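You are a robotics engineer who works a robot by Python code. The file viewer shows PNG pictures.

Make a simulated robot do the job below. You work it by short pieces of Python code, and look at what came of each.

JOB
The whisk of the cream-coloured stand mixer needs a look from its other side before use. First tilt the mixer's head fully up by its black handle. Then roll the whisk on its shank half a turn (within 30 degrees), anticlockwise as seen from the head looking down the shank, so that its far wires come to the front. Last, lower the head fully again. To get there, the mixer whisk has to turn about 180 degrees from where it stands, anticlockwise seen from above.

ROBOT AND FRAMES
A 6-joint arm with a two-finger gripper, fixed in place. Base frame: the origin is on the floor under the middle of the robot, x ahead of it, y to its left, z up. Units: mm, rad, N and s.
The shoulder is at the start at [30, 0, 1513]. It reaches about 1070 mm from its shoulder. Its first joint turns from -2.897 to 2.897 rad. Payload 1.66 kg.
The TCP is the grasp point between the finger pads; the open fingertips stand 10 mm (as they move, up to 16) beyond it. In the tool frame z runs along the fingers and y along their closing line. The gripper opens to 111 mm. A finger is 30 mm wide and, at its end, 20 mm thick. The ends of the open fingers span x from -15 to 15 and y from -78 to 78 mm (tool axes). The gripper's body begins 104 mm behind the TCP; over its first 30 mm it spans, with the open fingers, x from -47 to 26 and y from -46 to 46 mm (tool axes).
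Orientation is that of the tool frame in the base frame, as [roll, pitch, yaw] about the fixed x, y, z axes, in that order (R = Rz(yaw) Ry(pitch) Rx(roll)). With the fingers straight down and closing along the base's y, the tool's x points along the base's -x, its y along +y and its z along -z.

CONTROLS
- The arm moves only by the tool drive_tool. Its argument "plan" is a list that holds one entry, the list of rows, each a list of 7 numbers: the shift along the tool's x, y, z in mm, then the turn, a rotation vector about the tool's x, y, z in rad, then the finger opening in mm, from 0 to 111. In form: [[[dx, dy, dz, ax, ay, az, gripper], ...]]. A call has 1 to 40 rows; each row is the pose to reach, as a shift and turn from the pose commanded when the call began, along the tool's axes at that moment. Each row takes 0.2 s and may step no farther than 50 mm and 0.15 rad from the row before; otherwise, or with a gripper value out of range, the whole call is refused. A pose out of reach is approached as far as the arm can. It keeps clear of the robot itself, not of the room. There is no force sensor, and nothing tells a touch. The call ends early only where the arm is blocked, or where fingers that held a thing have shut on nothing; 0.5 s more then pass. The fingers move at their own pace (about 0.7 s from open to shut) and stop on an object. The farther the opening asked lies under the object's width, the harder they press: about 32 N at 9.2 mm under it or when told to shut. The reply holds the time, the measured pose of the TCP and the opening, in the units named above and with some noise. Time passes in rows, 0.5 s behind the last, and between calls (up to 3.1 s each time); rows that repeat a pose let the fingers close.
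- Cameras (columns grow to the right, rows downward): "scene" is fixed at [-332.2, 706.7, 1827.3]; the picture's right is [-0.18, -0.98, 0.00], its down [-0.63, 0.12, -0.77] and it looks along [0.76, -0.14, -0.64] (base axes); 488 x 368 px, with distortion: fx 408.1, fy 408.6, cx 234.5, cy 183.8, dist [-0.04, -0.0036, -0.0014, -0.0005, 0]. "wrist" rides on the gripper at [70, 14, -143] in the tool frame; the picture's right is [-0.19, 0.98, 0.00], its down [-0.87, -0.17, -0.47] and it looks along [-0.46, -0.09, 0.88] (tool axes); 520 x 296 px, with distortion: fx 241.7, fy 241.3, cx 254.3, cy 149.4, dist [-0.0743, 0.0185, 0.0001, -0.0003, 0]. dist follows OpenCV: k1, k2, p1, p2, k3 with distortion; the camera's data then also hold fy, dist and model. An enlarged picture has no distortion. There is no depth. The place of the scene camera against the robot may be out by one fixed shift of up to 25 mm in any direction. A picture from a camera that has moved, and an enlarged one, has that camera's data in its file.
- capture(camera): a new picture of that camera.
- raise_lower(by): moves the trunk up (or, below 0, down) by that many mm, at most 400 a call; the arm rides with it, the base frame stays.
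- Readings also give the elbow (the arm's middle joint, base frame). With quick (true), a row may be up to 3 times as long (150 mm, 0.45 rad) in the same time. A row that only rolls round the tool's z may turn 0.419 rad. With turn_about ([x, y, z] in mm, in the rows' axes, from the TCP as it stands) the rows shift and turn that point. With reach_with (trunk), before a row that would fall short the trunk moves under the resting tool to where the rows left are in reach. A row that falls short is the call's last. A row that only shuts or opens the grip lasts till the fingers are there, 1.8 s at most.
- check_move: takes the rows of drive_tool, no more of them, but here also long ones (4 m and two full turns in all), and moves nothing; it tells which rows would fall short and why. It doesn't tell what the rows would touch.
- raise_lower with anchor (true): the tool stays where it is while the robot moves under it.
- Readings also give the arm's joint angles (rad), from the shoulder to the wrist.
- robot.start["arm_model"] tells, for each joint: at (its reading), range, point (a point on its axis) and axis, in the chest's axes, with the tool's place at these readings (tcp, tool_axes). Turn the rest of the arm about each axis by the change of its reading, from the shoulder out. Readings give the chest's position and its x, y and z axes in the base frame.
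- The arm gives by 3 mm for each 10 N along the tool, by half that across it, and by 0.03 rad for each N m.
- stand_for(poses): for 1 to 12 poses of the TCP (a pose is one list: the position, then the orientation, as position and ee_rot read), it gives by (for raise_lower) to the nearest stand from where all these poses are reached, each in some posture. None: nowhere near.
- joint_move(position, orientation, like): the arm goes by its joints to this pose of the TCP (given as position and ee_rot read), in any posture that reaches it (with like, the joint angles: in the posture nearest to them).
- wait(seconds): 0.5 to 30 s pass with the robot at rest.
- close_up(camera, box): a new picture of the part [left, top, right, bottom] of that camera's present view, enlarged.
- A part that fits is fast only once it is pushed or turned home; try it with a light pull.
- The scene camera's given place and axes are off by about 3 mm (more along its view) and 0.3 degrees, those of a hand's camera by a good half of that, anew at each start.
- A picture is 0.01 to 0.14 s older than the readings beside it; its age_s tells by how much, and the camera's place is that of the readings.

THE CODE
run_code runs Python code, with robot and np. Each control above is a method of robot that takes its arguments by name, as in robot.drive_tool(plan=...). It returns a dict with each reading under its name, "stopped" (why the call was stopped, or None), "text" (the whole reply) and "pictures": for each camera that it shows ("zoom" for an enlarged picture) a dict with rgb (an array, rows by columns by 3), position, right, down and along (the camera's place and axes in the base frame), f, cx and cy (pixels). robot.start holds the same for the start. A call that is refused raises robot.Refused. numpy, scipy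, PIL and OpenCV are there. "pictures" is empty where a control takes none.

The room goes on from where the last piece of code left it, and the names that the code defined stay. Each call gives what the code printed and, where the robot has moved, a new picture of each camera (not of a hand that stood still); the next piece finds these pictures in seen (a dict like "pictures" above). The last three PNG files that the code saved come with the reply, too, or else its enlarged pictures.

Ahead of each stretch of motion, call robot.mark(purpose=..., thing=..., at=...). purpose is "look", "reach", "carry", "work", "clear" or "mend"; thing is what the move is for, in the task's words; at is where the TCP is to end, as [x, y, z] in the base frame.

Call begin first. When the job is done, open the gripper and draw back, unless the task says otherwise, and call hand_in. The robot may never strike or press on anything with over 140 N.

Request:
begin()

```text
The code runs in /workdir/runs/start0.
clock: 0.0
position: [590.9, 163.4, 1233.1]
ee_rot: [-3.14, -0.001, -3.141]
gripper_width: 110.6
joint angles: [-0.283, 0.846, 0.0, 2.51, 0.0, 1.571, 0.283]
elbow: [300.3, 77.6, 1760.2]
trunk travel left (down, up): [-511.0, 79.0]
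chest position: [-1.5, -0.5, 1512.9]
chest axes: [[1.0, 0.0, 0.0], [0.0, 1.0, 0.0], [0.0, 0.0, 1.0]]
at 0 s; pictures: scene, wrist
```

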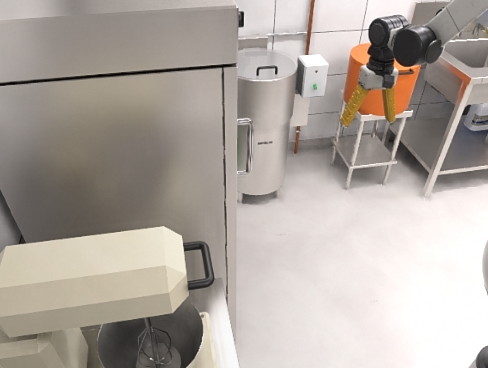

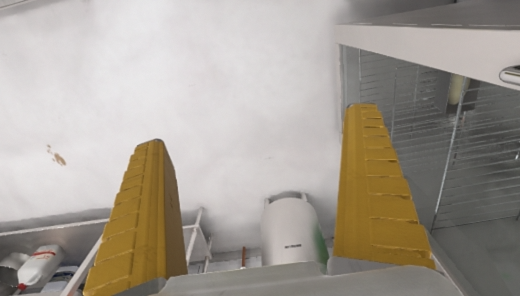

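```python
import pprint
from PIL import Image
s=robot.start
for k,v in s.items():
    if k!='pictures': print(k, v)
for c,p in s['pictures'].items():
    print(c,{k:v for k,v in p.items() if k!='rgb'})
r=robot.close_up(camera='scene',box=[0,200,244,368])
z=r['pictures']['zoom']; print({k:v for k,v in z.items() if k!='rgb'}, z['rgb'].shape)
Image.fromarray(z['rgb']).save('a.png')
r=robot.close_up(camera='scene',box=[90,278,220,368])
z2=r['pictures']['zoom']; Image.fromarray(z2['rgb']).save('b.png')
r=robot.close_up(camera='scene',box=[150,220,240,310])
z3=r['pictures']['zoom']; Image.fromarray(z3['rgb']).save('c.png')
```

```text
stopped None
text clock: 0.0
position: [590.9, 163.4, 1233.1]
ee_rot: [-3.14, -0.001, -3.141]
gripper_width: 110.6
joint angles: [-0.283, 0.846, 0.0, 2.51, 0.0, 1.571, 0.283]
elbow: [300.3, 77.6, 1760.2]
trunk travel left (down, up): [-511.0, 79.0]
chest position: [-1.5, -0.5, 1512.9]
chest axes: [[1.0, 0.0, 0.0], [0.0, 1.0, 0.0], [0.0, 0.0, 1.0]]
clock 0.0
position [590.9, 163.4, 1233.1]
ee_rot [-3.14, -0.001, -3.141]
gripper_width 110.6
joint angles [-0.283, 0.846, 0.0, 2.51, 0.0, 1.571, 0.283]
elbow [300.3, 77.6, 1760.2]
trunk travel left (down, up) [-511.0, 79.0]
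chest position [-1.5, -0.5, 1512.9]
chest axes [[1.0, 0.0, 0.0], [0.0, 1.0, 0.0], [0.0, 0.0, 1.0]]
arm_model {'at': [-0.28292, 0.84718, 0.0, 2.50961, 0.0, 1.5708, 0.28292], 'range': [[-2.86234, 2.86234], [-0.90757, 1.46608], [0.0, 0.0], [0.48869, 2.9147], [-2.86234, 2.86234], [-2.00713, 2.00713], [-3.00197, 3.00197]], 'point': [[30.0, 0.0, -167.5], [30.0, 0.0, 0.0], [110.8, 23.5, 74.4], [299.4, 78.3, 247.9], [495.5, 135.4, -30.9], [591.5, 163.3, -30.9], [591.5, 163.3, -95.9]], 'axis': [[0.0, 0.0, -1.0], [0.0, 0.0, 0.0], [0.0, 0.0, 0.0], [0.0, 0.0, 0.0], [0.9602, 0.2792, 0.0], [-0.2792, 0.9602, 0.0], [0.0001, 0.0, -1.0]], 'slides': [False, False, False, False, False, False, False], 'tcp': [591.5, 163.3, -280.8], 'tool_axes': [[-1.0, 0.0, -0.0001], [0.0, 1.0, 0.0], [0.0001, 0.0, -1.0]]}
scene {'position': array([-332.2,  706.7, 1827.3]), 'right': array([-0.1817, -0.9834,  0.    ]), 'down': array([-0.6294,  0.1163, -0.7683]), 'along': array([ 0.7555, -0.1396, -0.6401]), 'f': 408.1, 'cx': 234.5, 'cy': 183.8, 'fy': 408.6, 'dist': array([-0.04  , -0.0036, -0.0014, -0.0005,  0.    ]), 'model': 'radial', 'age_s': 0.043}
wrist {'position': array([ 522.8,  176.2, 1374.2]), 'right': array([1.893e-01, 9.819e-01, 1.000e-04]), 'down': array([ 0.8655, -0.1669,  0.4724]), 'along': array([ 0.4639, -0.0893, -0.8814]), 'f': 241.7, 'cx': 254.3, 'cy': 149.4, 'fy': 241.3, 'dist': array([-0.0743,  0.0185,  0.0001, -0.0003,  0.    ]), 'model': 'radial', 'age_s': 0.038}
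{'position': array([-332.2,  706.7, 1827.3]), 'right': array([-0.1817, -0.9834,  0.    ]), 'down': array([-0.6294,  0.1163, -0.7683]), 'along': array([ 0.7555, -0.1396, -0.6401]), 'f': 797.0, 'cx': 469.0, 'cy': -14.1, 'age_s': 0.043} (372, 488, 3)
at 0 s; pictures: a.png, b.png, c.png
```

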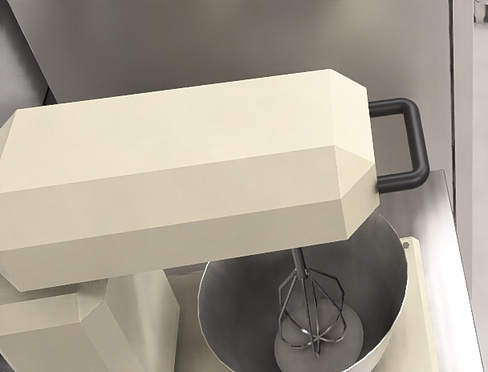

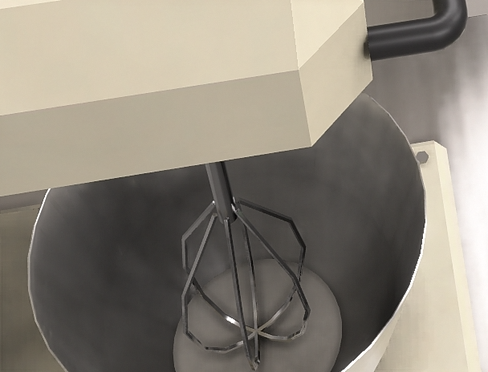

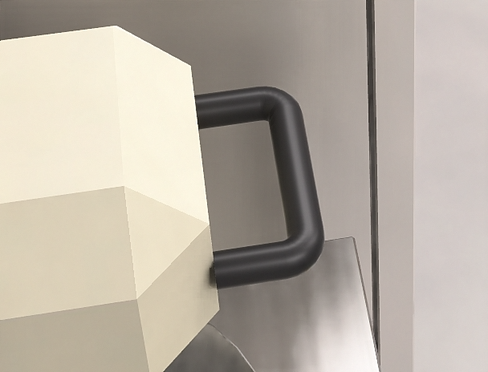

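```python
import cv2
def big(cam,box,n=2):
    # mosaic n x n
    l,t,r_,b=box
    return robot.close_up(camera=cam,box=box)['pictures']['zoom']
def save(p,name,k=2):
    im=Image.fromarray(p['rgb']); im=im.resize((int(im.width*k),int(im.height*k)),Image.LANCZOS); im.save(name)
Z0=robot.close_up(camera='scene',box=[0,184,244,368])['pictures']['zoom']; save(Z0,'a.png',2.5)
Z1=robot.close_up(camera='scene',box=[300,0,488,140])['pictures']['zoom']; save(Z1,'b.png',2)
save(robot.start['pictures']['scene'],'c.png',2.5)
for z in (Z0,Z1): print({k:v for k,v in z.items() if k!='rgb'}, z['rgb'].shape)
```

```text
{'position': array([-332.2,  706.7, 1827.3]), 'right': array([-0.1817, -0.9834,  0.    ]), 'down': array([-0.6294,  0.1163, -0.7683]), 'along': array([ 0.7555, -0.1396, -0.6401]), 'f': 797.0, 'cx': 469.0, 'cy': 1.5, 'age_s': 0.043} (372, 488, 3)
{'position': array([-332.2,  706.7, 1827.3]), 'right': array([-0.1817, -0.9834,  0.    ]), 'down': array([-0.6294,  0.1163, -0.7683]), 'along': array([ 0.7555, -0.1396, -0.6401]), 'f': 1022.9, 'cx': -164.5, 'cy': 476.6, 'age_s': 0.043} (372, 488, 3)
at 0 s; pictures: a.png, b.png, c.png
```

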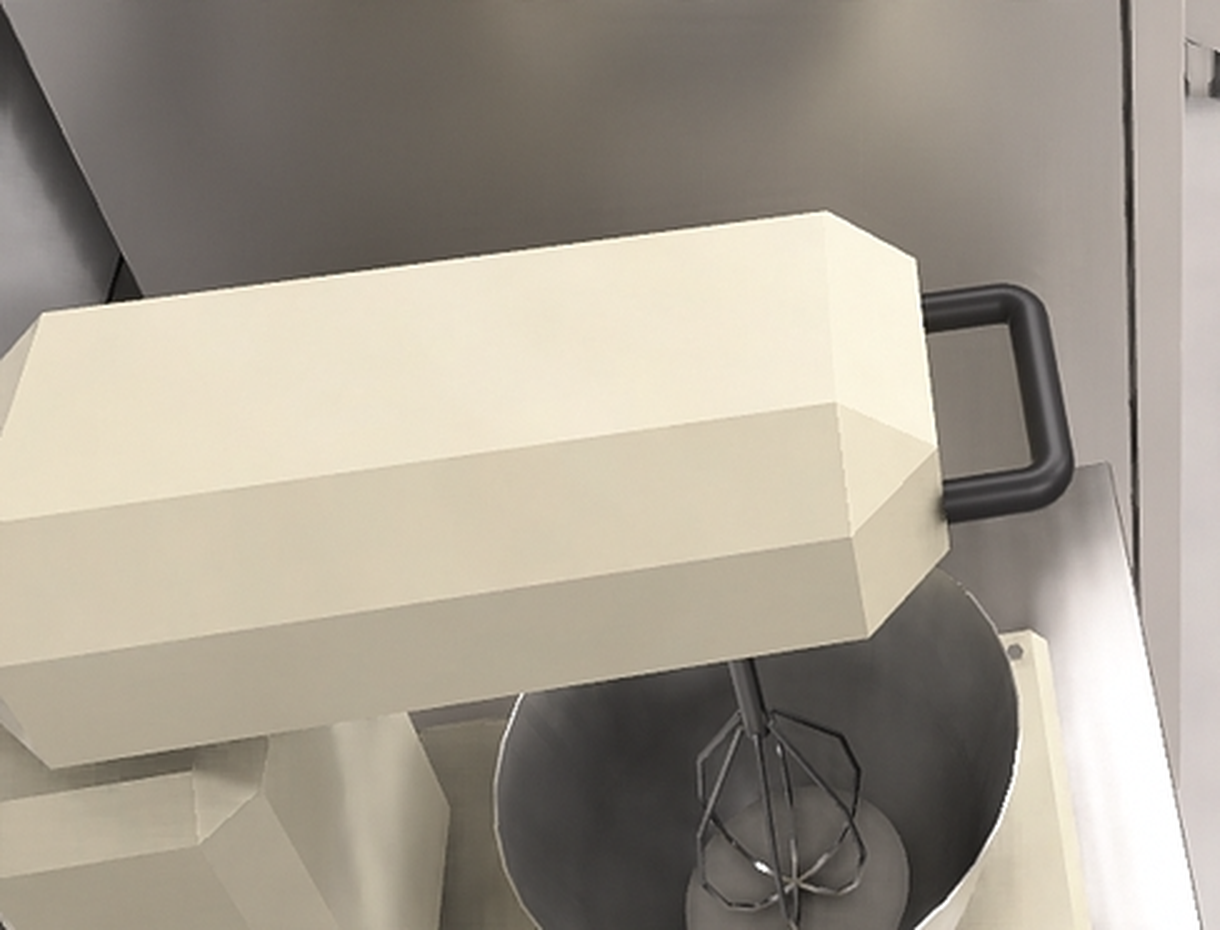

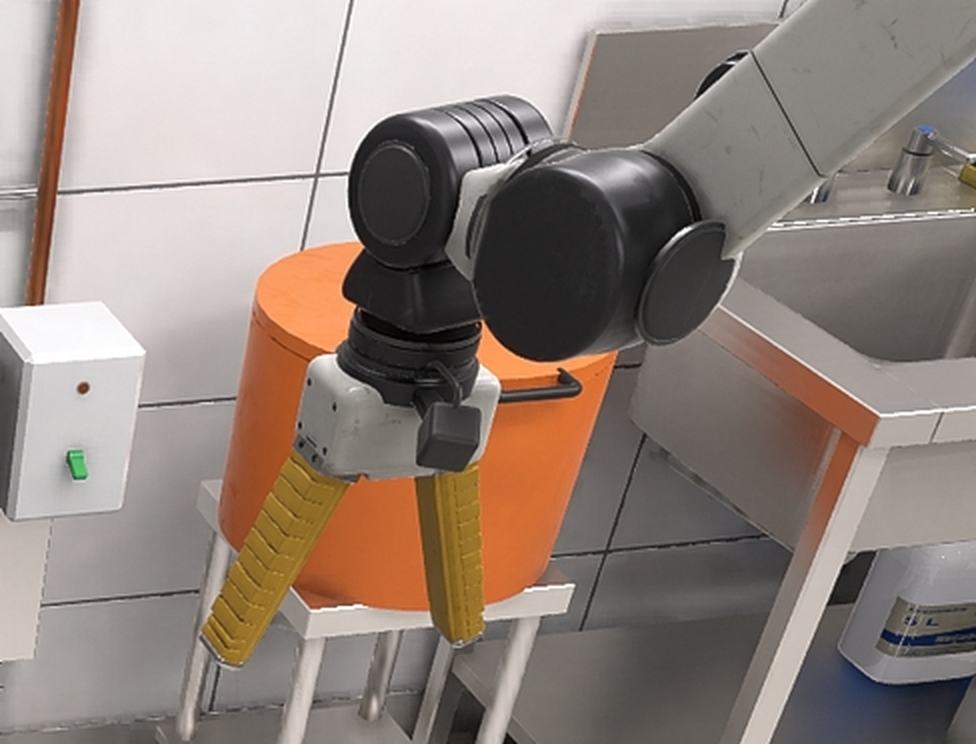

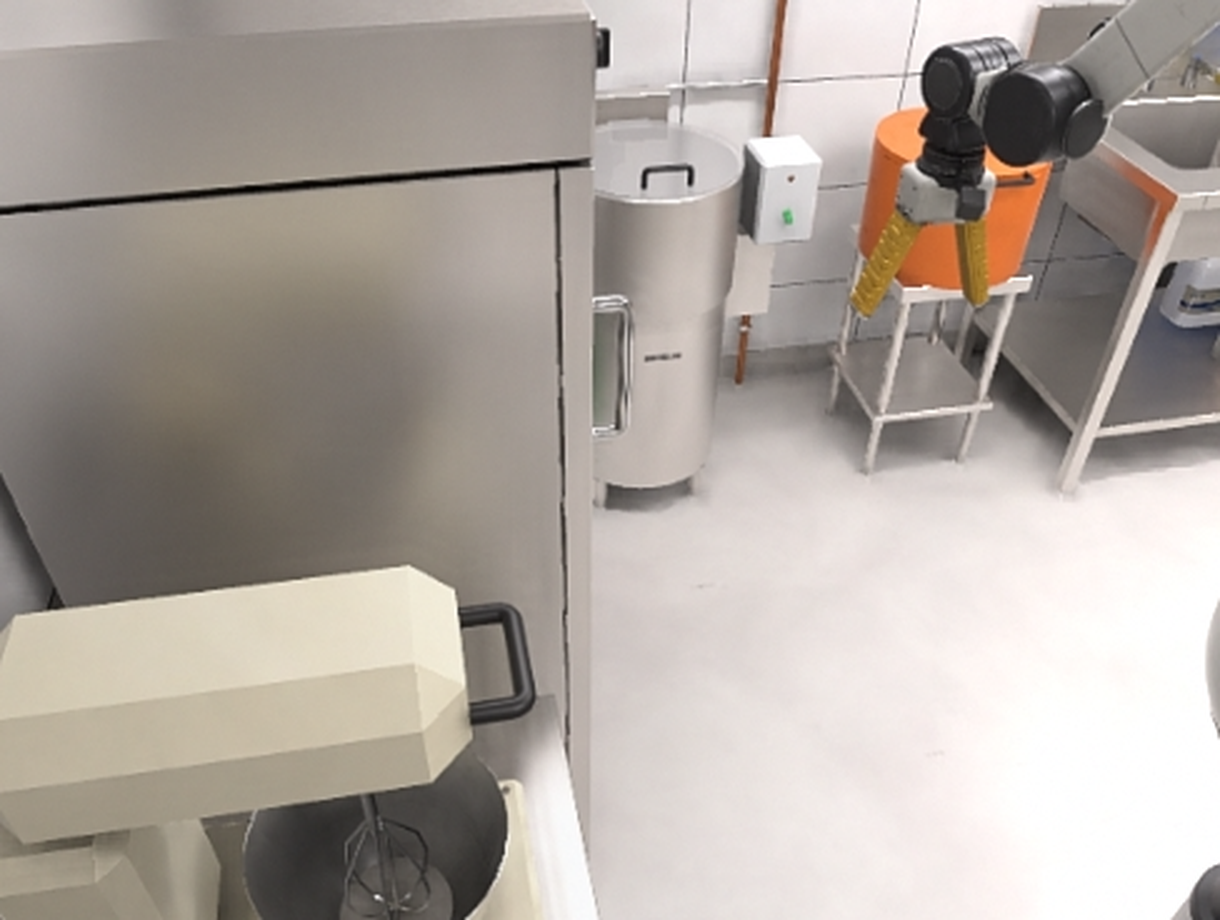

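```python
from scipy.spatial.transform import Rotation as Rot
from scipy.optimize import least_squares
np.set_printoptions(precision=3,suppress=True,linewidth=160)
def ray(p,u,v,k=1):
    u=(u+0.5)/k-0.5; v=(v+0.5)/k-0.5
    if 'dist' in p:
        K=np.array([[p['f'],0,p['cx']],[0,p.get('fy',p['f']),p['cy']],[0,0,1]])
        x,y=cv2.undistortPoints(np.array([[[u,v]]],float),K,np.array(p['dist'],float))[0,0]
    else: x=(u-p['cx'])/p['f']; y=(v-p['cy'])/p['f']
    d=p['along']+x*p['right']+y*p['down']; return np.array(p['position'],float),d/np.linalg.norm(d)
def proj(p,X,k=1):
    X=np.atleast_2d(X)-p['position']; z=X@p['along']; x=X@p['right']/z; y=X@p['down']/z
    if 'dist' in p:
        k1,k2,p1,p2,k3=p['dist']; r2=x*x+y*y; s=1+k1*r2+k2*r2**2+k3*r2**3
        x,y=x*s+2*p1*x*y+p2*(r2+2*x*x), y*s+p1*(r2+2*y*y)+2*p2*x*y
    uv=np.stack([p['f']*x+p['cx'],p.get('fy',p['f'])*y+p['cy']],1)
    return (uv+0.5)*k-0.5
def onz(p,u,v,z,k=1):
    o,d=ray(p,u,v,k); return o+d*(z-o[2])/d[2]
def onplane(p,u,v,P,n,k=1):
    o,d=ray(p,u,v,k); return o+d*((P-o)@n)/(d@n)
def tri(rays):
    A=np.zeros((3,3));b=np.zeros(3)
    for o,d in rays:
        M=np.eye(3)-np.outer(d,d);A+=M;b+=M@o
    X=np.linalg.solve(A,b); return X,[float(np.linalg.norm(np.cross(X-o,d))) for o,d in rays]
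obs=dict(A=(43,313),B=(826,211),C=(836,402),D=(851,537),E=(869,638),F=(52,768),G=(916,259),H=(936,447),I=(949,547))
def headpts(q,zt):
    x0,y0,yaw,L,W,H,c=q
    ex=np.array([np.cos(yaw),np.sin(yaw),0]);ey=np.array([-np.sin(yaw),np.cos(yaw),0]);ez=np.array([0,0,1.])
    O=np.array([x0,y0,zt]); w=W/2
    loc=dict(A=(w-c,L-c,0),B=(w-c,c,0),C=(-w+c,c,0),D=(-w,c,-c),E=(-w,c,-H+c),F=(-w,L-c,-H+c),G=(w-c,0,-c),H=(-w+c,0,-c),I=(-w+c,0,-H+c))
    return {k:O+a*ex+b*ey+d*ez for k,(a,b,d) in loc.items()},O,ex,ey
zt=1350
f=lambda q:np.concatenate([proj(Z0,headpts(q,zt)[0][k],2.5)[0]-obs[k] for k in obs])
sol=least_squares(f,[80,700,0,350,140,120,25]);print(sol.x,sol.fun)
P,O,ex,ey=headpts(sol.x,zt)
for n,uv in dict(bar=(1040,392),shank_top=(742,662),shank_end=(757,730),tip=(793,885),bowlbot=(797,888)).items():
    print(n,onplane(Z0,*uv,O,ex,2.5))
for z in (850,900,950,1000): print(z,'counter corner',onz(Z0,1110,463,z,2.5),onz(Z0,1202,925,z,2.5),'base corner',onz(Z0,1032,630,z+25,2.5))
# scene cam offset check: fingertips
for uv in [(222,661),(466,643)]:
    print(uv, onz(Z1,*uv,1223,2))
```

```text
[105.829 708.3    -0.001 301.132 138.013 110.279  28.411] [ 0.089 -0.336 -2.777  0.706  0.249  0.099  0.543 -0.472 -0.054 -0.879 -0.225 -0.621 -0.197 -0.087  1.472  0.19   0.734  1.543]
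bar [ 105.81   671.933 1291.354]
shank_top [ 105.873  789.983 1160.543]
shank_end [ 105.873  790.689 1113.189]
tip [105.874 791.798 989.191]
bowlbot [105.873 790.474 986.047]
850 counter corner [405.277 609.052 850.   ] [121.667 608.423 850.   ] base corner [284.587 670.635 875.   ]
900 counter corner [367.547 614.048 900.   ] [ 98.447 613.451 900.   ] base corner [252.203 672.528 925.   ]
950 counter corner [329.816 619.044 950.   ] [ 75.226 618.479 950.   ] base corner [219.819 674.422 975.   ]
1000 counter corner [ 292.086  624.04  1000.   ] [  52.006  623.507 1000.   ] base corner [ 187.435  676.315 1025.   ]
(222, 661) [ 575.837  226.999 1223.   ]
(466, 643) [ 568.938   84.209 1223.   ]
at 0 s; pictures: none, as the robot has not moved
```

```python
W0=robot.start['pictures']['wrist']
save(W0,'a.png',2.5)
for uv in [(337,25),(337,43),(340,130)]: print(uv,onz(W0,*uv,0),onz(W0,*uv,100))
L1,L2=374.3,345.6
def Rz(a): return Rot.from_rotvec([0,0,a]).as_matrix()
def Ry(a): return Rot.from_rotvec([0,a,0]).as_matrix()
def Rx(a): return Rot.from_rotvec([a,0,0]).as_matrix()
R0t=Ry(-np.pi/2)@np.diag([-1.,1,-1])
def fk(q,zs):
    A=Rz(-q[0]); r=L1*np.sin(q[1])+L2*np.sin(q[3])+100; z=zs+L1*np.cos(q[1])+L2*np.cos(q[3])
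    w=np.array([28.5,-0.5,0])+A@np.array([r,0,z]); R=A@Rx(q[4])@Ry(q[5])@Rx(q[6])@R0t
    return w+250*R[:,2],R,w
def ik(p,R,zs,like=None):
    w=p-250*R[:,2]-np.array([28.5,-0.5,zs]); az=np.arctan2(w[1],w[0]); r=np.hypot(w[0],w[1])-100; z=w[2]
    D=np.hypot(r,z)
    if D>L1+L2: return None
    b=np.arctan2(r,z); q2=b-np.arccos((L1**2+D*D-L2**2)/(2*L1*D)); q4=b+np.arccos((L2**2+D*D-L1**2)/(2*L2*D))
    a=Rot.from_matrix(Rz(-az)@R@R0t.T).as_euler('XYX'); wr=lambda x:(x+np.pi)%(2*np.pi)-np.pi
    c=[a,np.array([wr(a[0]+np.pi),-a[1],wr(a[2]+np.pi)])]
    a=min(c,key=lambda a:abs(a[0]) if like is None else np.abs(a-np.array(like)[4:]).sum())
    return np.array([-az,q2,0,q4,*a])
def Rtool(pitch_deg,roll_deg=-90,az_deg=90):
    return Rz(np.radians(az_deg))@Ry(np.radians(pitch_deg))@Rx(np.radians(roll_deg))@R0t
def Rof(r): return Rot.from_euler('xyz',r['ee_rot']).as_matrix()
q0=np.array(s['joint angles']); print(fk(q0,1512.9))
zs=1363
pm=np.array([285,505,1300.]);Rm=Rtool(25,-90,85)
qm=ik(pm,Rm,zs);print(qm)
qp=ik(np.array([115,590,1305.]),Rtool(15),zs);print(qp, Rtool(15))
print(ik(np.array([115,672,1280.]),Rtool(15),zs))
for t in np.linspace(0,1,11):
    p,R,w=fk(q0+(qm-q0)*t,zs); print(p,w,p+78*R[:,1],p-78*R[:,1])
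```

```text
(337, 25) [609.89  594.749   0.   ] [603.553 564.291 100.   ]
(337, 43) [698.211 590.308   0.   ] [685.447 560.174 100.   ]
(340, 130) [1212.204  588.485    0.   ] [1162.036  558.483  100.   ]
(array([ 589.477,  162.635, 1232.125]), array([[-1., -0., -0.],
       [ 0.,  1., -0.],
       [ 0., -0., -1.]]), array([ 589.526,  162.649, 1482.125]))
[-0.869  0.322  0.     2.699  0.891  0.737 -2.602]
[-1.328  0.444  0.     2.852  0.732  0.355 -2.335] [[ 1.    -0.     0.   ]
 [-0.    -0.259  0.966]
 [-0.    -0.966 -0.259]]
[-1.373  0.619  0.     2.779  0.633  0.327 -2.23 ]
[ 589.477  162.635 1082.225] [ 589.526  162.649 1332.225] [ 589.477  240.635 1082.22 ] [ 589.477   84.635 1082.229]
[ 573.549  216.786 1094.587] [ 561.408  188.94  1342.735] [ 547.12   289.846 1101.492] [ 599.978  143.725 1087.682]
[ 552.6    268.603 1109.99 ] [ 531.458  212.208 1352.627] [ 503.188  328.196 1119.535] [ 602.012  209.009 1100.444]
[ 527.093  317.054 1128.233] [ 499.989  232.309 1361.865] [ 460.753  357.482 1135.202] [ 593.433  276.626 1121.265]
[ 497.651  361.218 1149.017] [ 467.328  249.131 1370.415] [ 421.992  380.168 1148.249] [ 573.31   342.269 1149.786]
[ 465.025  400.315 1171.947] [ 433.811  262.596 1378.246] [ 388.078  398.764 1159.269] [ 541.972  401.866 1184.626]
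[ 430.065  433.734 1196.546] [ 399.777  272.662 1385.328] [ 359.273  415.311 1169.47 ] [ 500.856  452.157 1223.623]
[ 393.674  461.049 1222.268] [ 365.568  279.32  1391.633] [ 335.148  431.03  1180.345] [ 452.201  491.067 1264.19 ]
[ 356.778  482.027 1248.511] [ 331.524  282.597 1397.137] [ 314.873  446.209 1193.329] [ 398.683  517.845 1303.693]
[ 320.273  496.63  1274.641] [ 297.977  282.554 1401.818] [ 297.491  460.298 1209.488] [ 343.056  532.963 1339.794]
[ 285.  505. 1300.] [ 265.253  279.285 1405.655] [ 282.127  472.161 1229.308] [ 287.873  537.839 1370.692]
at 0 s; pictures: a.png
```

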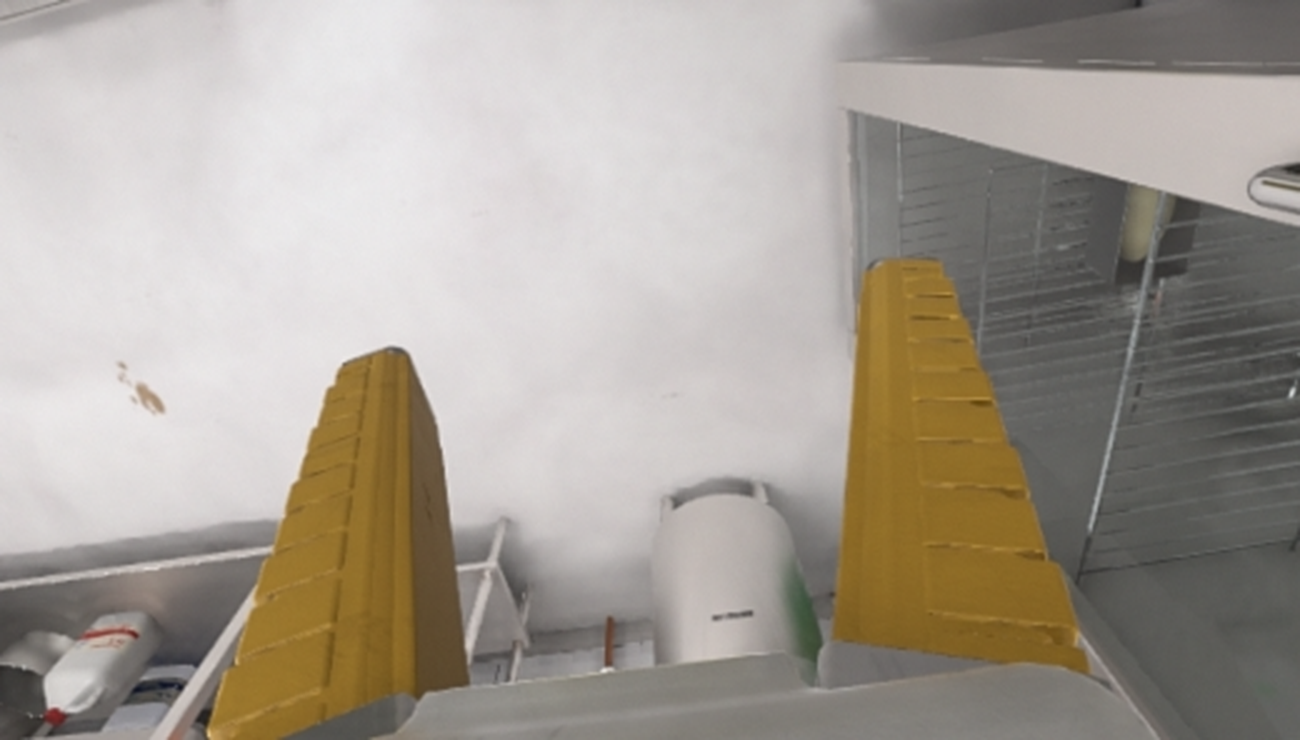

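```python
class S: pass
st=S(); st.p=np.array([590.5,163.2,1232.6]); st.R=np.diag([-1.,1,-1]); st.g=111; st.last=s
def mkrows(path):
    return [[*map(float,st.R.T@(p-st.p)),*map(float,Rot.from_matrix(st.R.T@R).as_rotvec()),float(g)] for p,R,g in path]
def steps(path):
    pp,RR=st.p,st.R;o=[]
    for p,R,g in path:
        o.append((np.linalg.norm(p-pp),Rot.from_matrix(RR.T@R).magnitude()));pp,RR=p,R
    return np.array(o).max(0)
def drive(path,**kw):
    r=robot.drive_tool(plan=[mkrows(path)],**kw); st.last=r
    print(r['text'])
    if r['stopped'] is None: st.p,st.R,st.g=np.array(path[-1][0],float),path[-1][1],path[-1][2]
    else: print('STOPPED',r['stopped']); st.p,st.R=np.array(r['position']),Rof(r)
    print('err',np.array(r['position'])-st.p,Rot.from_matrix(Rof(r)@st.R.T).as_rotvec())
    return r
def ease(n,a=0.25):
    t=(np.arange(n*20)+.5)/(n*20); v=np.minimum(1,np.minimum(t/a,(1-t)/a)); c=np.cumsum(v); return (c/c[-1])[19::20]
def line(p,R,g,n,p0=None,R0=None,g0=None):
    p0=st.p if p0 is None else p0;R0=st.R if R0 is None else R0
    w=Rot.from_matrix(R@R0.T).as_rotvec()
    return [(p0+(np.array(p)-p0)*t,Rot.from_rotvec(w*t).as_matrix()@R0,g) for t in ease(n)]
pm=np.array([310,485,1300.]);Rm=Rtool(25,-90,85)
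zs=1363
qa=ik(st.p,st.R,zs);qm=ik(pm,Rm,zs);print(qa,qm)
path=[(*fk(qa+(qm-qa)*t,zs)[:2],111) for t in ease(26,0.12)]
print(steps(path))
print(np.array(mkrows(path))[::3])
print(robot.check_move(plan=[mkrows(path)])['text'])
eul=lambda R:list(map(float,Rot.from_matrix(R).as_euler('xyz')))
print(robot.stand_for(poses=[[*map(float,pm),*eul(Rm)],[115,590,1305,*eul(Rtool(15))],[115,672,1280,*eul(Rtool(15))],[115,860,1570,*eul(Rtool(40))]])['text'])
```

```text
[-0.283  0.566  0.     2.175 -0.     1.571  0.283] [-0.782  0.326  0.     2.696  0.945  0.806 -2.678]
[23.118  0.157]
[[  0.959   3.572   0.692  -0.008  -0.003  -0.024 111.   ]
 [ 16.97   53.563   8.379  -0.113  -0.066  -0.364 111.   ]
 [ 44.389 115.842  12.435  -0.228  -0.188  -0.796 111.   ]
 [ 78.092 172.311   9.925  -0.313  -0.355  -1.205 111.   ]
 [116.745 221.277   1.467  -0.356  -0.566  -1.583 111.   ]
 [158.772 261.439 -12.062  -0.347  -0.817  -1.922 111.   ]
 [202.47  291.953 -29.573  -0.273  -1.1    -2.213 111.   ]
 [246.128 312.453 -49.825  -0.119  -1.402  -2.446 111.   ]
 [278.291 321.383 -66.232   0.058  -1.632  -2.579 111.   ]]
would fall short: row 17, 18, 19, 20, 21, 22, 23, 24, 25, 26 (row 17: joint 3 at its end (1 is at the shoulder); short by 14.0 mm and 0.105 rad; the last pose is in reach with the trunk moved by -100.0 mm; with reach_with the robot looks for a place from which the rows are in reach)
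by: None
at 0 s; pictures: scene, wrist
```

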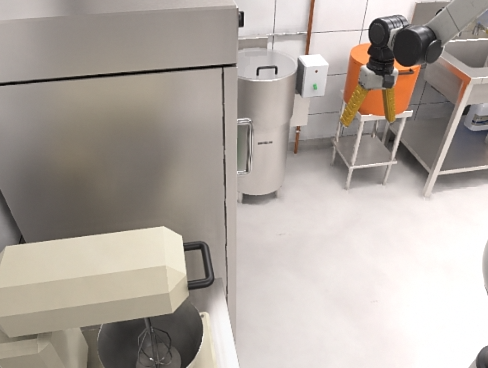

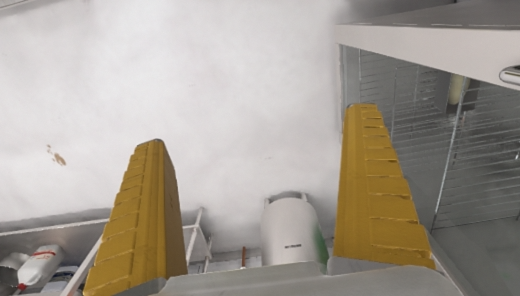

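```python
def sf(*ps): return robot.stand_for(poses=[[*map(float,p),*eul(R)] for p,R in ps])['text']
for p,R in [(pm,Rm),([115,590,1305],Rtool(15)),([115,600,1310],Rtool(25)),([115,672,1280],Rtool(15)),([115,672,1280],Rtool(25)),([115,860,1570],Rtool(40)),([115,860,1570],Rtool(30)),([115,860,1570],Rtool(60)),([115,705,1330],Rtool(-30)),([115,630,1290],Rtool(-30)),([115,705,1330],Rtool(-30,90))]:
    print(p,R[:,2],sf((p,R)),ik(np.array(p,float),R,1363))
```

```text
[ 310.  485. 1300.] [ 0.079  0.903 -0.423] by: -100.0 [-0.782  0.326  0.     2.696  0.945  0.806 -2.678]
[115, 590, 1305] [ 0.     0.966 -0.259] by: -200.0 [-1.328  0.444  0.     2.852  0.732  0.355 -2.335]
[115, 600, 1310] [ 0.     0.906 -0.423] by: -200.0 [-1.343  0.319  0.     2.639  0.45   0.489 -2.072]
[115, 672, 1280] [ 0.     0.966 -0.259] by: -100.0 [-1.373  0.619  0.     2.779  0.633  0.327 -2.23 ]
[115, 672, 1280] [ 0.     0.906 -0.423] by: -100.0 [-1.379  0.521  0.     2.634  0.388  0.474 -2.001]
[115, 860, 1570] [ 0.     0.766 -0.643] by: None [-1.442  0.689  0.     1.341  0.152  0.708 -1.769]
[115, 860, 1570] [ 0.     0.866 -0.5  ] by: None [-1.437  0.579  0.     1.517  0.227  0.539 -1.833]
[115, 860, 1570] [ 0.     0.5   -0.866] by: None None
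[115, 705, 1330] [0.    0.866 0.5  ] by: -200.0 [-1.396  1.067  0.     2.941 -0.293 -0.55  -1.231]
[115, 630, 1290] [0.    0.866 0.5  ] by: -300.0 [-1.365  1.167  0.     3.203 -0.34  -0.559 -1.175]
[115, 705, 1330] [-0.     0.866  0.5  ] by: -200.0 [-1.396  1.067  0.     2.941 -0.293 -0.55   1.911]
at 0 s; pictures: scene, wrist
```

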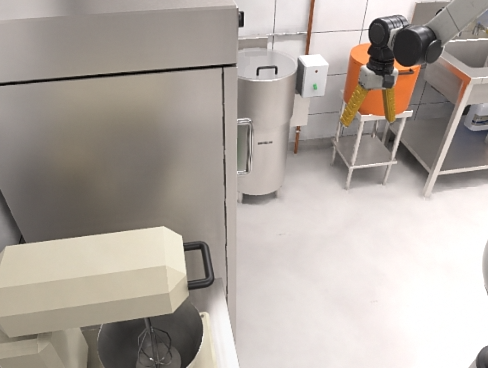

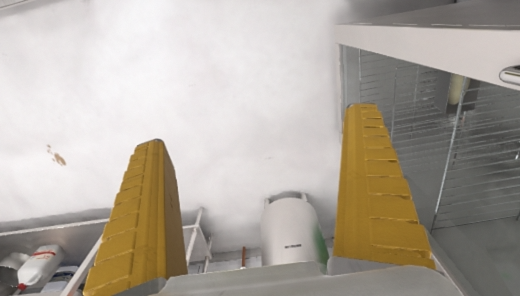

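```python
def ck(path): return robot.check_move(plan=[mkrows(path)])['text']
def jpath(qa,qb,zs,n,g=111,a=0.15): return [(*fk(qa+(qb-qa)*t,zs)[:2],g) for t in ease(n,a)]
qa0=ik(st.p,st.R,1513)
for p,R in [([115,860,1570],Rtool(40)),([115,860,1570],Rtool(20)),([115,800,1540],Rtool(30)),([115,750,1490],Rtool(30)),([115,860,1450],Rtool(30)),([115,900,1620],Rtool(30))]:
    qb=ik(np.array(p,float),R,1513)
    print(p,R[:,2],qb,sf((p,R)),ck(jpath(qa0,qb,1513,30)))
```

```text
[115, 860, 1570] [ 0.     0.766 -0.643] [-1.442  0.684  0.     1.782  0.152  0.708 -1.769] by: None would fall short: row 28, 29, 30 (row 28: the arm would meet the robot's body; short by 12.0 mm and 0.035 rad; the last pose is in reach with the trunk moved by -200.0 mm; with reach_with the robot looks for a place from which the rows are in reach)
[115, 860, 1570] [ 0.     0.94  -0.342] [-1.433  0.641  0.     2.044  0.36   0.374 -1.955] by: None would fall short: row 28, 29, 30 (row 28: the arm would meet the robot's body; short by 8.0 mm and 0.017 rad; no clear posture reaches the last pose from here; it does with the tool turned by [-0.192, 0.07, 0.175] rad about the base axes; with reach_with the robot looks for a place from which the rows are in reach)
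[115, 800, 1540] [ 0.     0.866 -0.5  ] [-1.424  0.532  0.     2.087  0.249  0.542 -1.859] by: None would fall short: row 27, 28, 29, 30 (row 27: the arm would meet the robot's body; short by 9.0 mm and 0.017 rad; no clear posture reaches the last pose from here; it does with the tool turned by [-0.192, 0.087, 0.157] rad about the base axes; with reach_with the robot looks for a place from which the rows are in reach)
[115, 750, 1490] [ 0.     0.866 -0.5  ] [-1.41   0.501  0.     2.285  0.27   0.545 -1.884] by: None would fall short: row 27, 28, 29, 30 (row 27: the arm would meet the robot's body; short by 25.0 mm and 0.087 rad; no clear posture reaches the last pose from here; it does with the tool turned by [0.262, 0.0, 0.0] rad about the base axes; with reach_with the robot looks for a place from which the rows are in reach)
[115, 860, 1450] [ 0.     0.866 -0.5  ] [-1.437  0.797  0.     2.187  0.227  0.539 -1.833] by: 0.0 every row is in reach
[115, 900, 1620] [ 0.     0.866 -0.5  ] [-1.445  0.722  0.     1.713  0.214  0.537 -1.819] by: None would fall short: row 29, 30 (row 29: the arm would meet the robot's body; short by 11.0 mm and 0.035 rad; the last pose is in reach with the trunk moved by 50.0 mm; with reach_with the robot looks for a place from which the rows are in reach)
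at 0 s; pictures: scene, wrist
```

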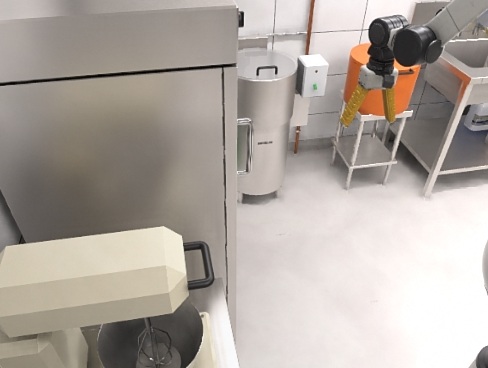

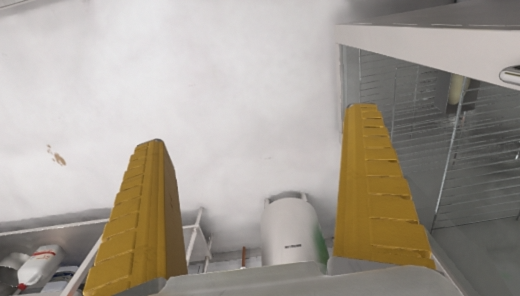

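```python
import time,re
t0=time.time()
def probe(qb,zs=1513):
    # go to same posture at az=0.9, then sweep az up to 2.1
    q1=np.array(qb,float);q1[0]=-1.0
    path=jpath(qa0,q1,zs,10)
    azs=np.linspace(1.2,1.78,30)
    for a in azs:
        q=q1.copy();q[0]=-a;path.append((*fk(q,zs)[:2],111))
    t=ck(path)
    m=re.match(r'would fall short: row ([\d, ]+) \((.*?);',t)
    if not m: return t
    rows=[int(x) for x in m.group(1).split(',')]
    return [round(azs[i-11],2) if i>10 else -i for i in (rows[0],rows[-1])],m.group(2)
for q2 in (0.3,0.5,0.7,0.8,1.0):
    for q4 in (1.4,2.0,2.6):
        print(q2,q4,probe([0,q2,0,q4,0.2,0.55,-1.8]),round(time.time()-t0))
```

```text
0.3 1.4 ([np.float64(1.2), np.float64(1.78)], "row 11: the arm would meet the robot's body") 5
0.3 2.0 ([np.float64(1.24), np.float64(1.78)], "row 13: the arm would meet the robot's body") 10
0.3 2.6 ([np.float64(1.24), np.float64(1.78)], "row 13: the arm would meet the robot's body") 15
0.5 1.4 ([np.float64(1.3), np.float64(1.78)], "row 16: the arm would meet the robot's body") 19
0.5 2.0 ([np.float64(1.32), np.float64(1.78)], "row 17: the arm would meet the robot's body") 23
0.5 2.6 ([np.float64(1.32), np.float64(1.78)], "row 17: the arm would meet the robot's body") 29
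0.7 1.4 ([np.float64(1.42), np.float64(1.78)], "row 22: the arm would meet the robot's body") 31
0.7 2.0 ([np.float64(1.42), np.float64(1.78)], "row 22: the arm would meet the robot's body") 34
0.7 2.6 ([np.float64(1.42), np.float64(1.78)], "row 22: the arm would meet the robot's body") 39
0.8 1.4 ([np.float64(1.46), np.float64(1.78)], "row 24: the arm would meet the robot's body") 42
0.8 2.0 ([np.float64(1.46), np.float64(1.78)], "row 24: the arm would meet the robot's body") 45
0.8 2.6 ([np.float64(1.46), np.float64(1.78)], "row 24: the arm would meet the robot's body") 49
1.0 1.4 ([np.float64(1.46), np.float64(1.78)], "row 24: the arm would meet the robot's body") 52
1.0 2.0 ([np.float64(1.46), np.float64(1.78)], "row 24: the arm would meet the robot's body") 55
1.0 2.6 ([np.float64(1.46), np.float64(1.78)], "row 24: the arm would meet the robot's body") 59
at 0 s; pictures: scene, wrist
```

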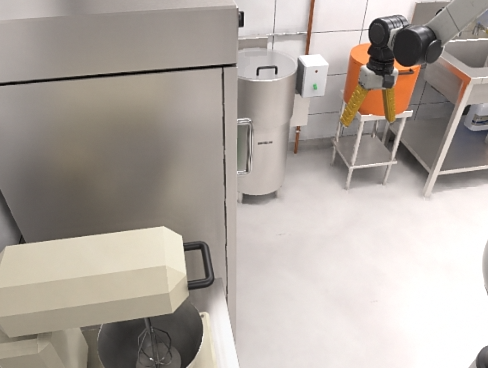

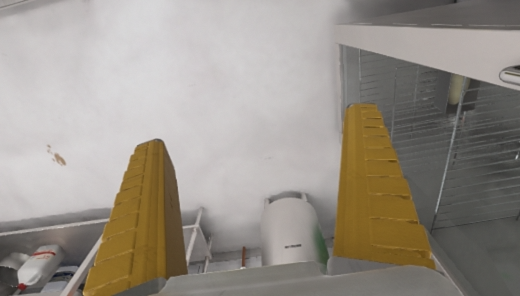

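```python
def Rh(pitch,yaw=20,roll=-90): return Rx(-np.radians(pitch))@Rtool(0,roll,90+yaw)
pm=np.array([315,495,1305.]);Rm=Rtool(25,-90,86)
robot.mark(purpose='reach',thing="mixer head's black handle",at=[115,672,1280])
r=robot.raise_lower(by=-150,anchor=True);print(r['text'])
zs=r['chest position'][2]
st.p=np.array(r['position']);st.R=Rof(r)
qa=ik(st.p,st.R,zs);qm=ik(pm,Rm,zs);print(qa,qm)
path=jpath(qa,qm,zs,29,111,0.12);print(steps(path))
t=ck(path);print(t)
if t.startswith('every'): r=drive(path)
```

```text
clock: 2.7
position: [592.0, 162.1, 1232.7]
ee_rot: [-3.14, -0.001, -3.141]
gripper_width: 110.6
joint angles: [-0.283, 0.569, 0.0, 2.182, 0.0, 1.571, 0.283]
elbow: [222.4, 55.0, 1680.8]
trunk travel left (down, up): [-361.0, 229.0]
chest position: [0.2, 0.2, 1366.6]
chest axes: [[1.0, 0.0, 0.0], [0.0, 1.0, 0.0], [0.0, 0.0, 1.0]]
[-0.281  0.575  0.     2.181 -0.001  1.572  0.281] [-0.783  0.343  0.     2.673  0.954  0.819 -2.691]
[20.867  0.141]
every row is in reach
clock: 9.0
position: [312.8, 496.0, 1304.9]
ee_rot: [-2.007, -0.006, -0.074]
gripper_width: 110.6
joint angles: [-0.792, 0.34, 0.0, 2.676, 0.948, 0.805, -2.686]
elbow: [116.9, 89.4, 1719.5]
joints allow a turn about the tool's z of: [5.585, -0.175]
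trunk travel left (down, up): [-361.0, 229.0]
chest position: [0.2, 0.1, 1366.5]
chest axes: [[1.0, 0.0, 0.0001], [0.0, 1.0, 0.0001], [-0.0001, -0.0001, 1.0]]
err [-2.2  1.  -0.1] [-0.    -0.006 -0.004]
at 9 s; pictures: scene, wrist
```

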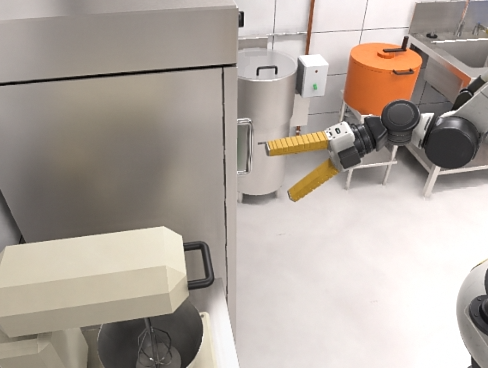

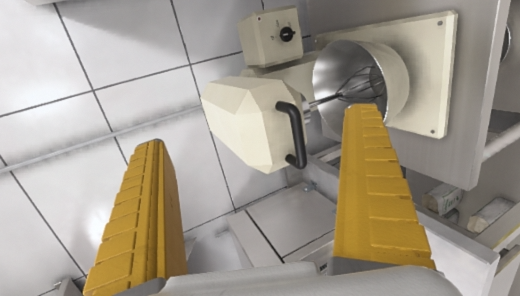

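```python
def zoom(cam,box,name=None,k=2):
    z=robot.close_up(camera=cam,box=box)['pictures']['zoom']
    if name: save(z,name,k)
    return z
W1=seen['wrist'];print({k:v for k,v in W1.items() if k!='rgb'})
A1=zoom('wrist',[170,70,350,180],'a.png',2.5)
A2=zoom('wrist',[190,0,360,100],'b.png',2.5)
A3=zoom('wrist',[260,0,510,145],'c.png',2.5)
```

```text
{'position': array([ 373. ,  356.3, 1353.4]), 'right': array([-0.214, -0.398, -0.892]), 'down': array([-0.892, -0.293,  0.344]), 'along': array([-0.398,  0.869, -0.293]), 'f': 241.7, 'cx': 254.3, 'cy': 149.4, 'fy': 241.3, 'dist': array([-0.074,  0.018,  0.   , -0.   ,  0.   ]), 'model': 'radial', 'age_s': 0.037}
at 9 s; pictures: a.png, b.png, c.png
```

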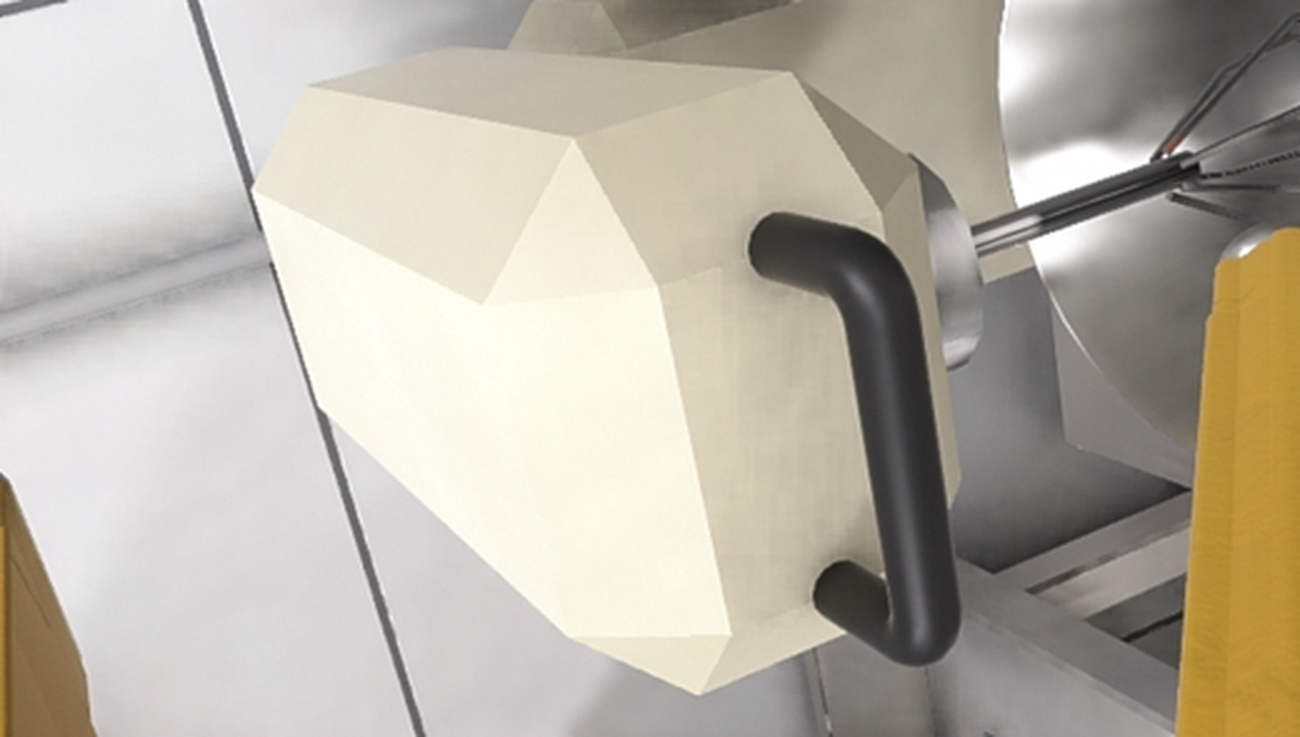

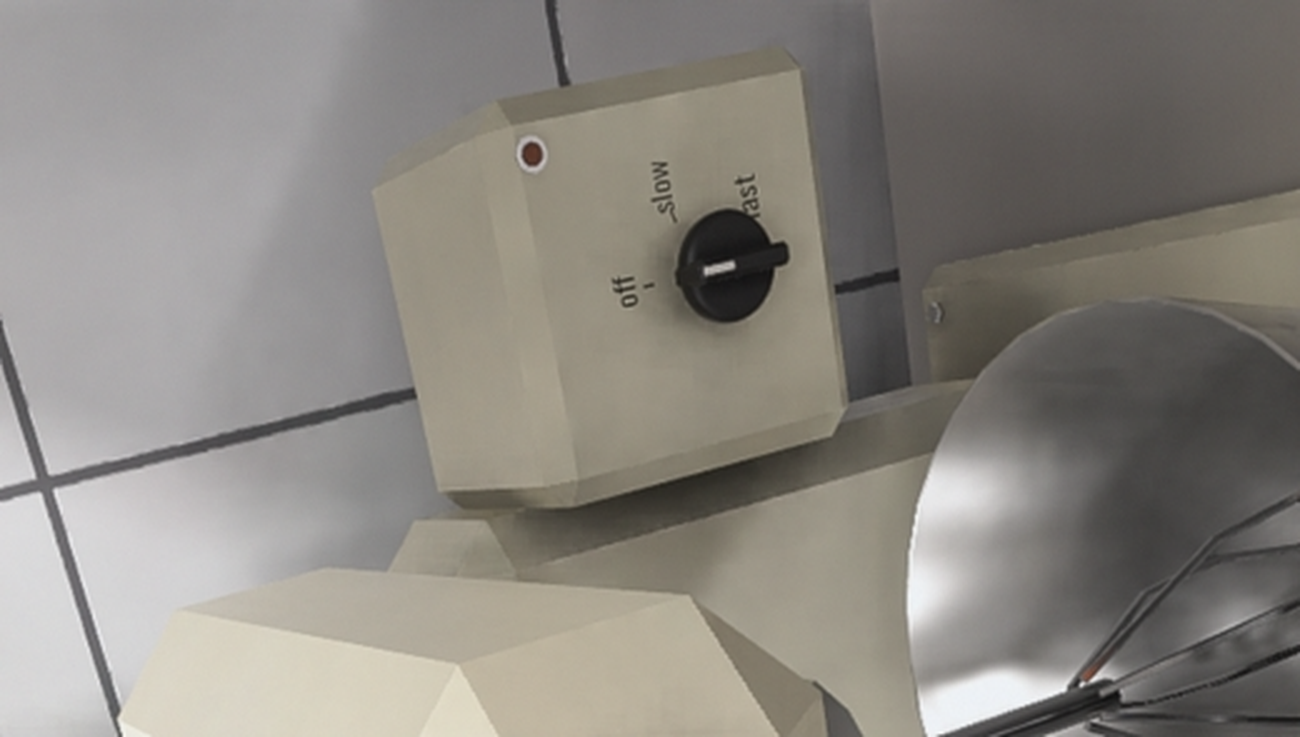

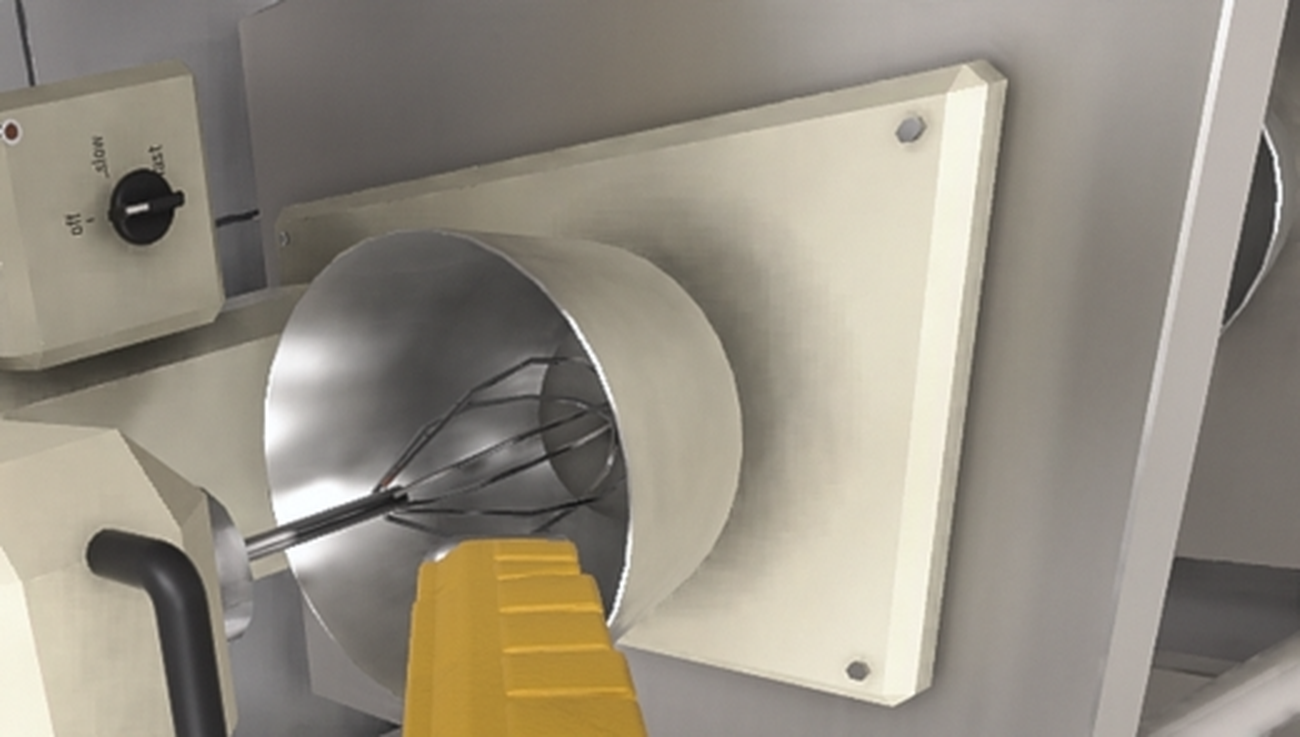

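```python
S1=zoom('scene',[250,110,380,210],'a.png',2.5)
obs1=dict(A=(252,190),B=(485,304),C=(570,637),A2=(318,405),D=(699,695),G=(658,286),H=(730,634),D2=(574,138),E2=(791,72),D3=(308,86),F2=(449,47),I2=(880,209))
def headloc(L,W,H,c):
    w=W/2
    return dict(A=(w-c,L-c,0),B=(w-c,c,0),C=(-w+c,c,0),D=(-w,c,-c),E=(-w,c,-H+c),F=(-w,L-c,-H+c),G=(w-c,0,-c),H=(-w+c,0,-c),I=(-w+c,0,-H+c),
      A2=(-w+c,L-c,0),D2=(w,c,-c),E2=(w,c,-H+c),D3=(w,L-c,-c),D4=(-w,L-c,-c),F2=(w,L-c,-H+c),I2=(w-c,0,-H+c),J=(-w+c,c,-H),J2=(w-c,c,-H),K=(-w+c,L-c,-H),K2=(w-c,L-c,-H))
def hp(q):
    x0,y0,z0,yaw,L,W,H,c=q[:8]
    return {k:np.array([x0,y0,z0])+Rz(yaw)@np.array(v) for k,v in headloc(L,W,H,c).items()}
def f(q,w=1/12):
    P=hp(q)
    return np.concatenate([proj(Z0,P[k]-q[8:11],2.5)[0]-obs[k] for k in obs]+[proj(A1,P[k],2.5)[0]-obs1[k] for k in obs1]+[q[8:11]*w])
sol=least_squares(f,[105,708,1350,0,301,138,110,28,0,0,0]);print(sol.x,sol.fun)
r1=st.last
for rr,Z,k in ((s,Z1,2),(r1,S1,2.5)):
    R=Rof(rr);p=np.array(rr['position'])
    print(proj(Z,[p+R@[0,y,10] for y in (-66,0,66)],k))
A4=zoom('wrist',[320,60,400,110],'b.png',2)
S2=zoom('scene',[120,310,190,368],'c.png',2)
```

```text
[ 216.621  717.208 1239.633    0.002  372.22   170.668  136.158   34.96     6.458    8.319    3.202] [-0.221  0.779 -3.082  0.495  0.603  0.25   1.037 -1.16   0.429 -1.437  0.23   0.53  -1.058 -0.715  1.212 -0.097  0.501  1.381  0.677 -1.638 -0.925  1.119
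 -0.043 -0.616  2.097  0.529  0.285 -0.659 -0.714  0.101  1.366  0.301 -0.432 -0.282  0.189  0.01  -1.723 -0.833  0.386 -1.341 -0.372  1.926  0.538  0.693
  0.267]
[[426.481 625.168]
 [317.999 636.292]
 [207.786 647.594]]
[[108.411 365.855]
 [219.205 575.352]
 [319.864 765.684]]
at 9 s; pictures: a.png, b.png, c.png
```

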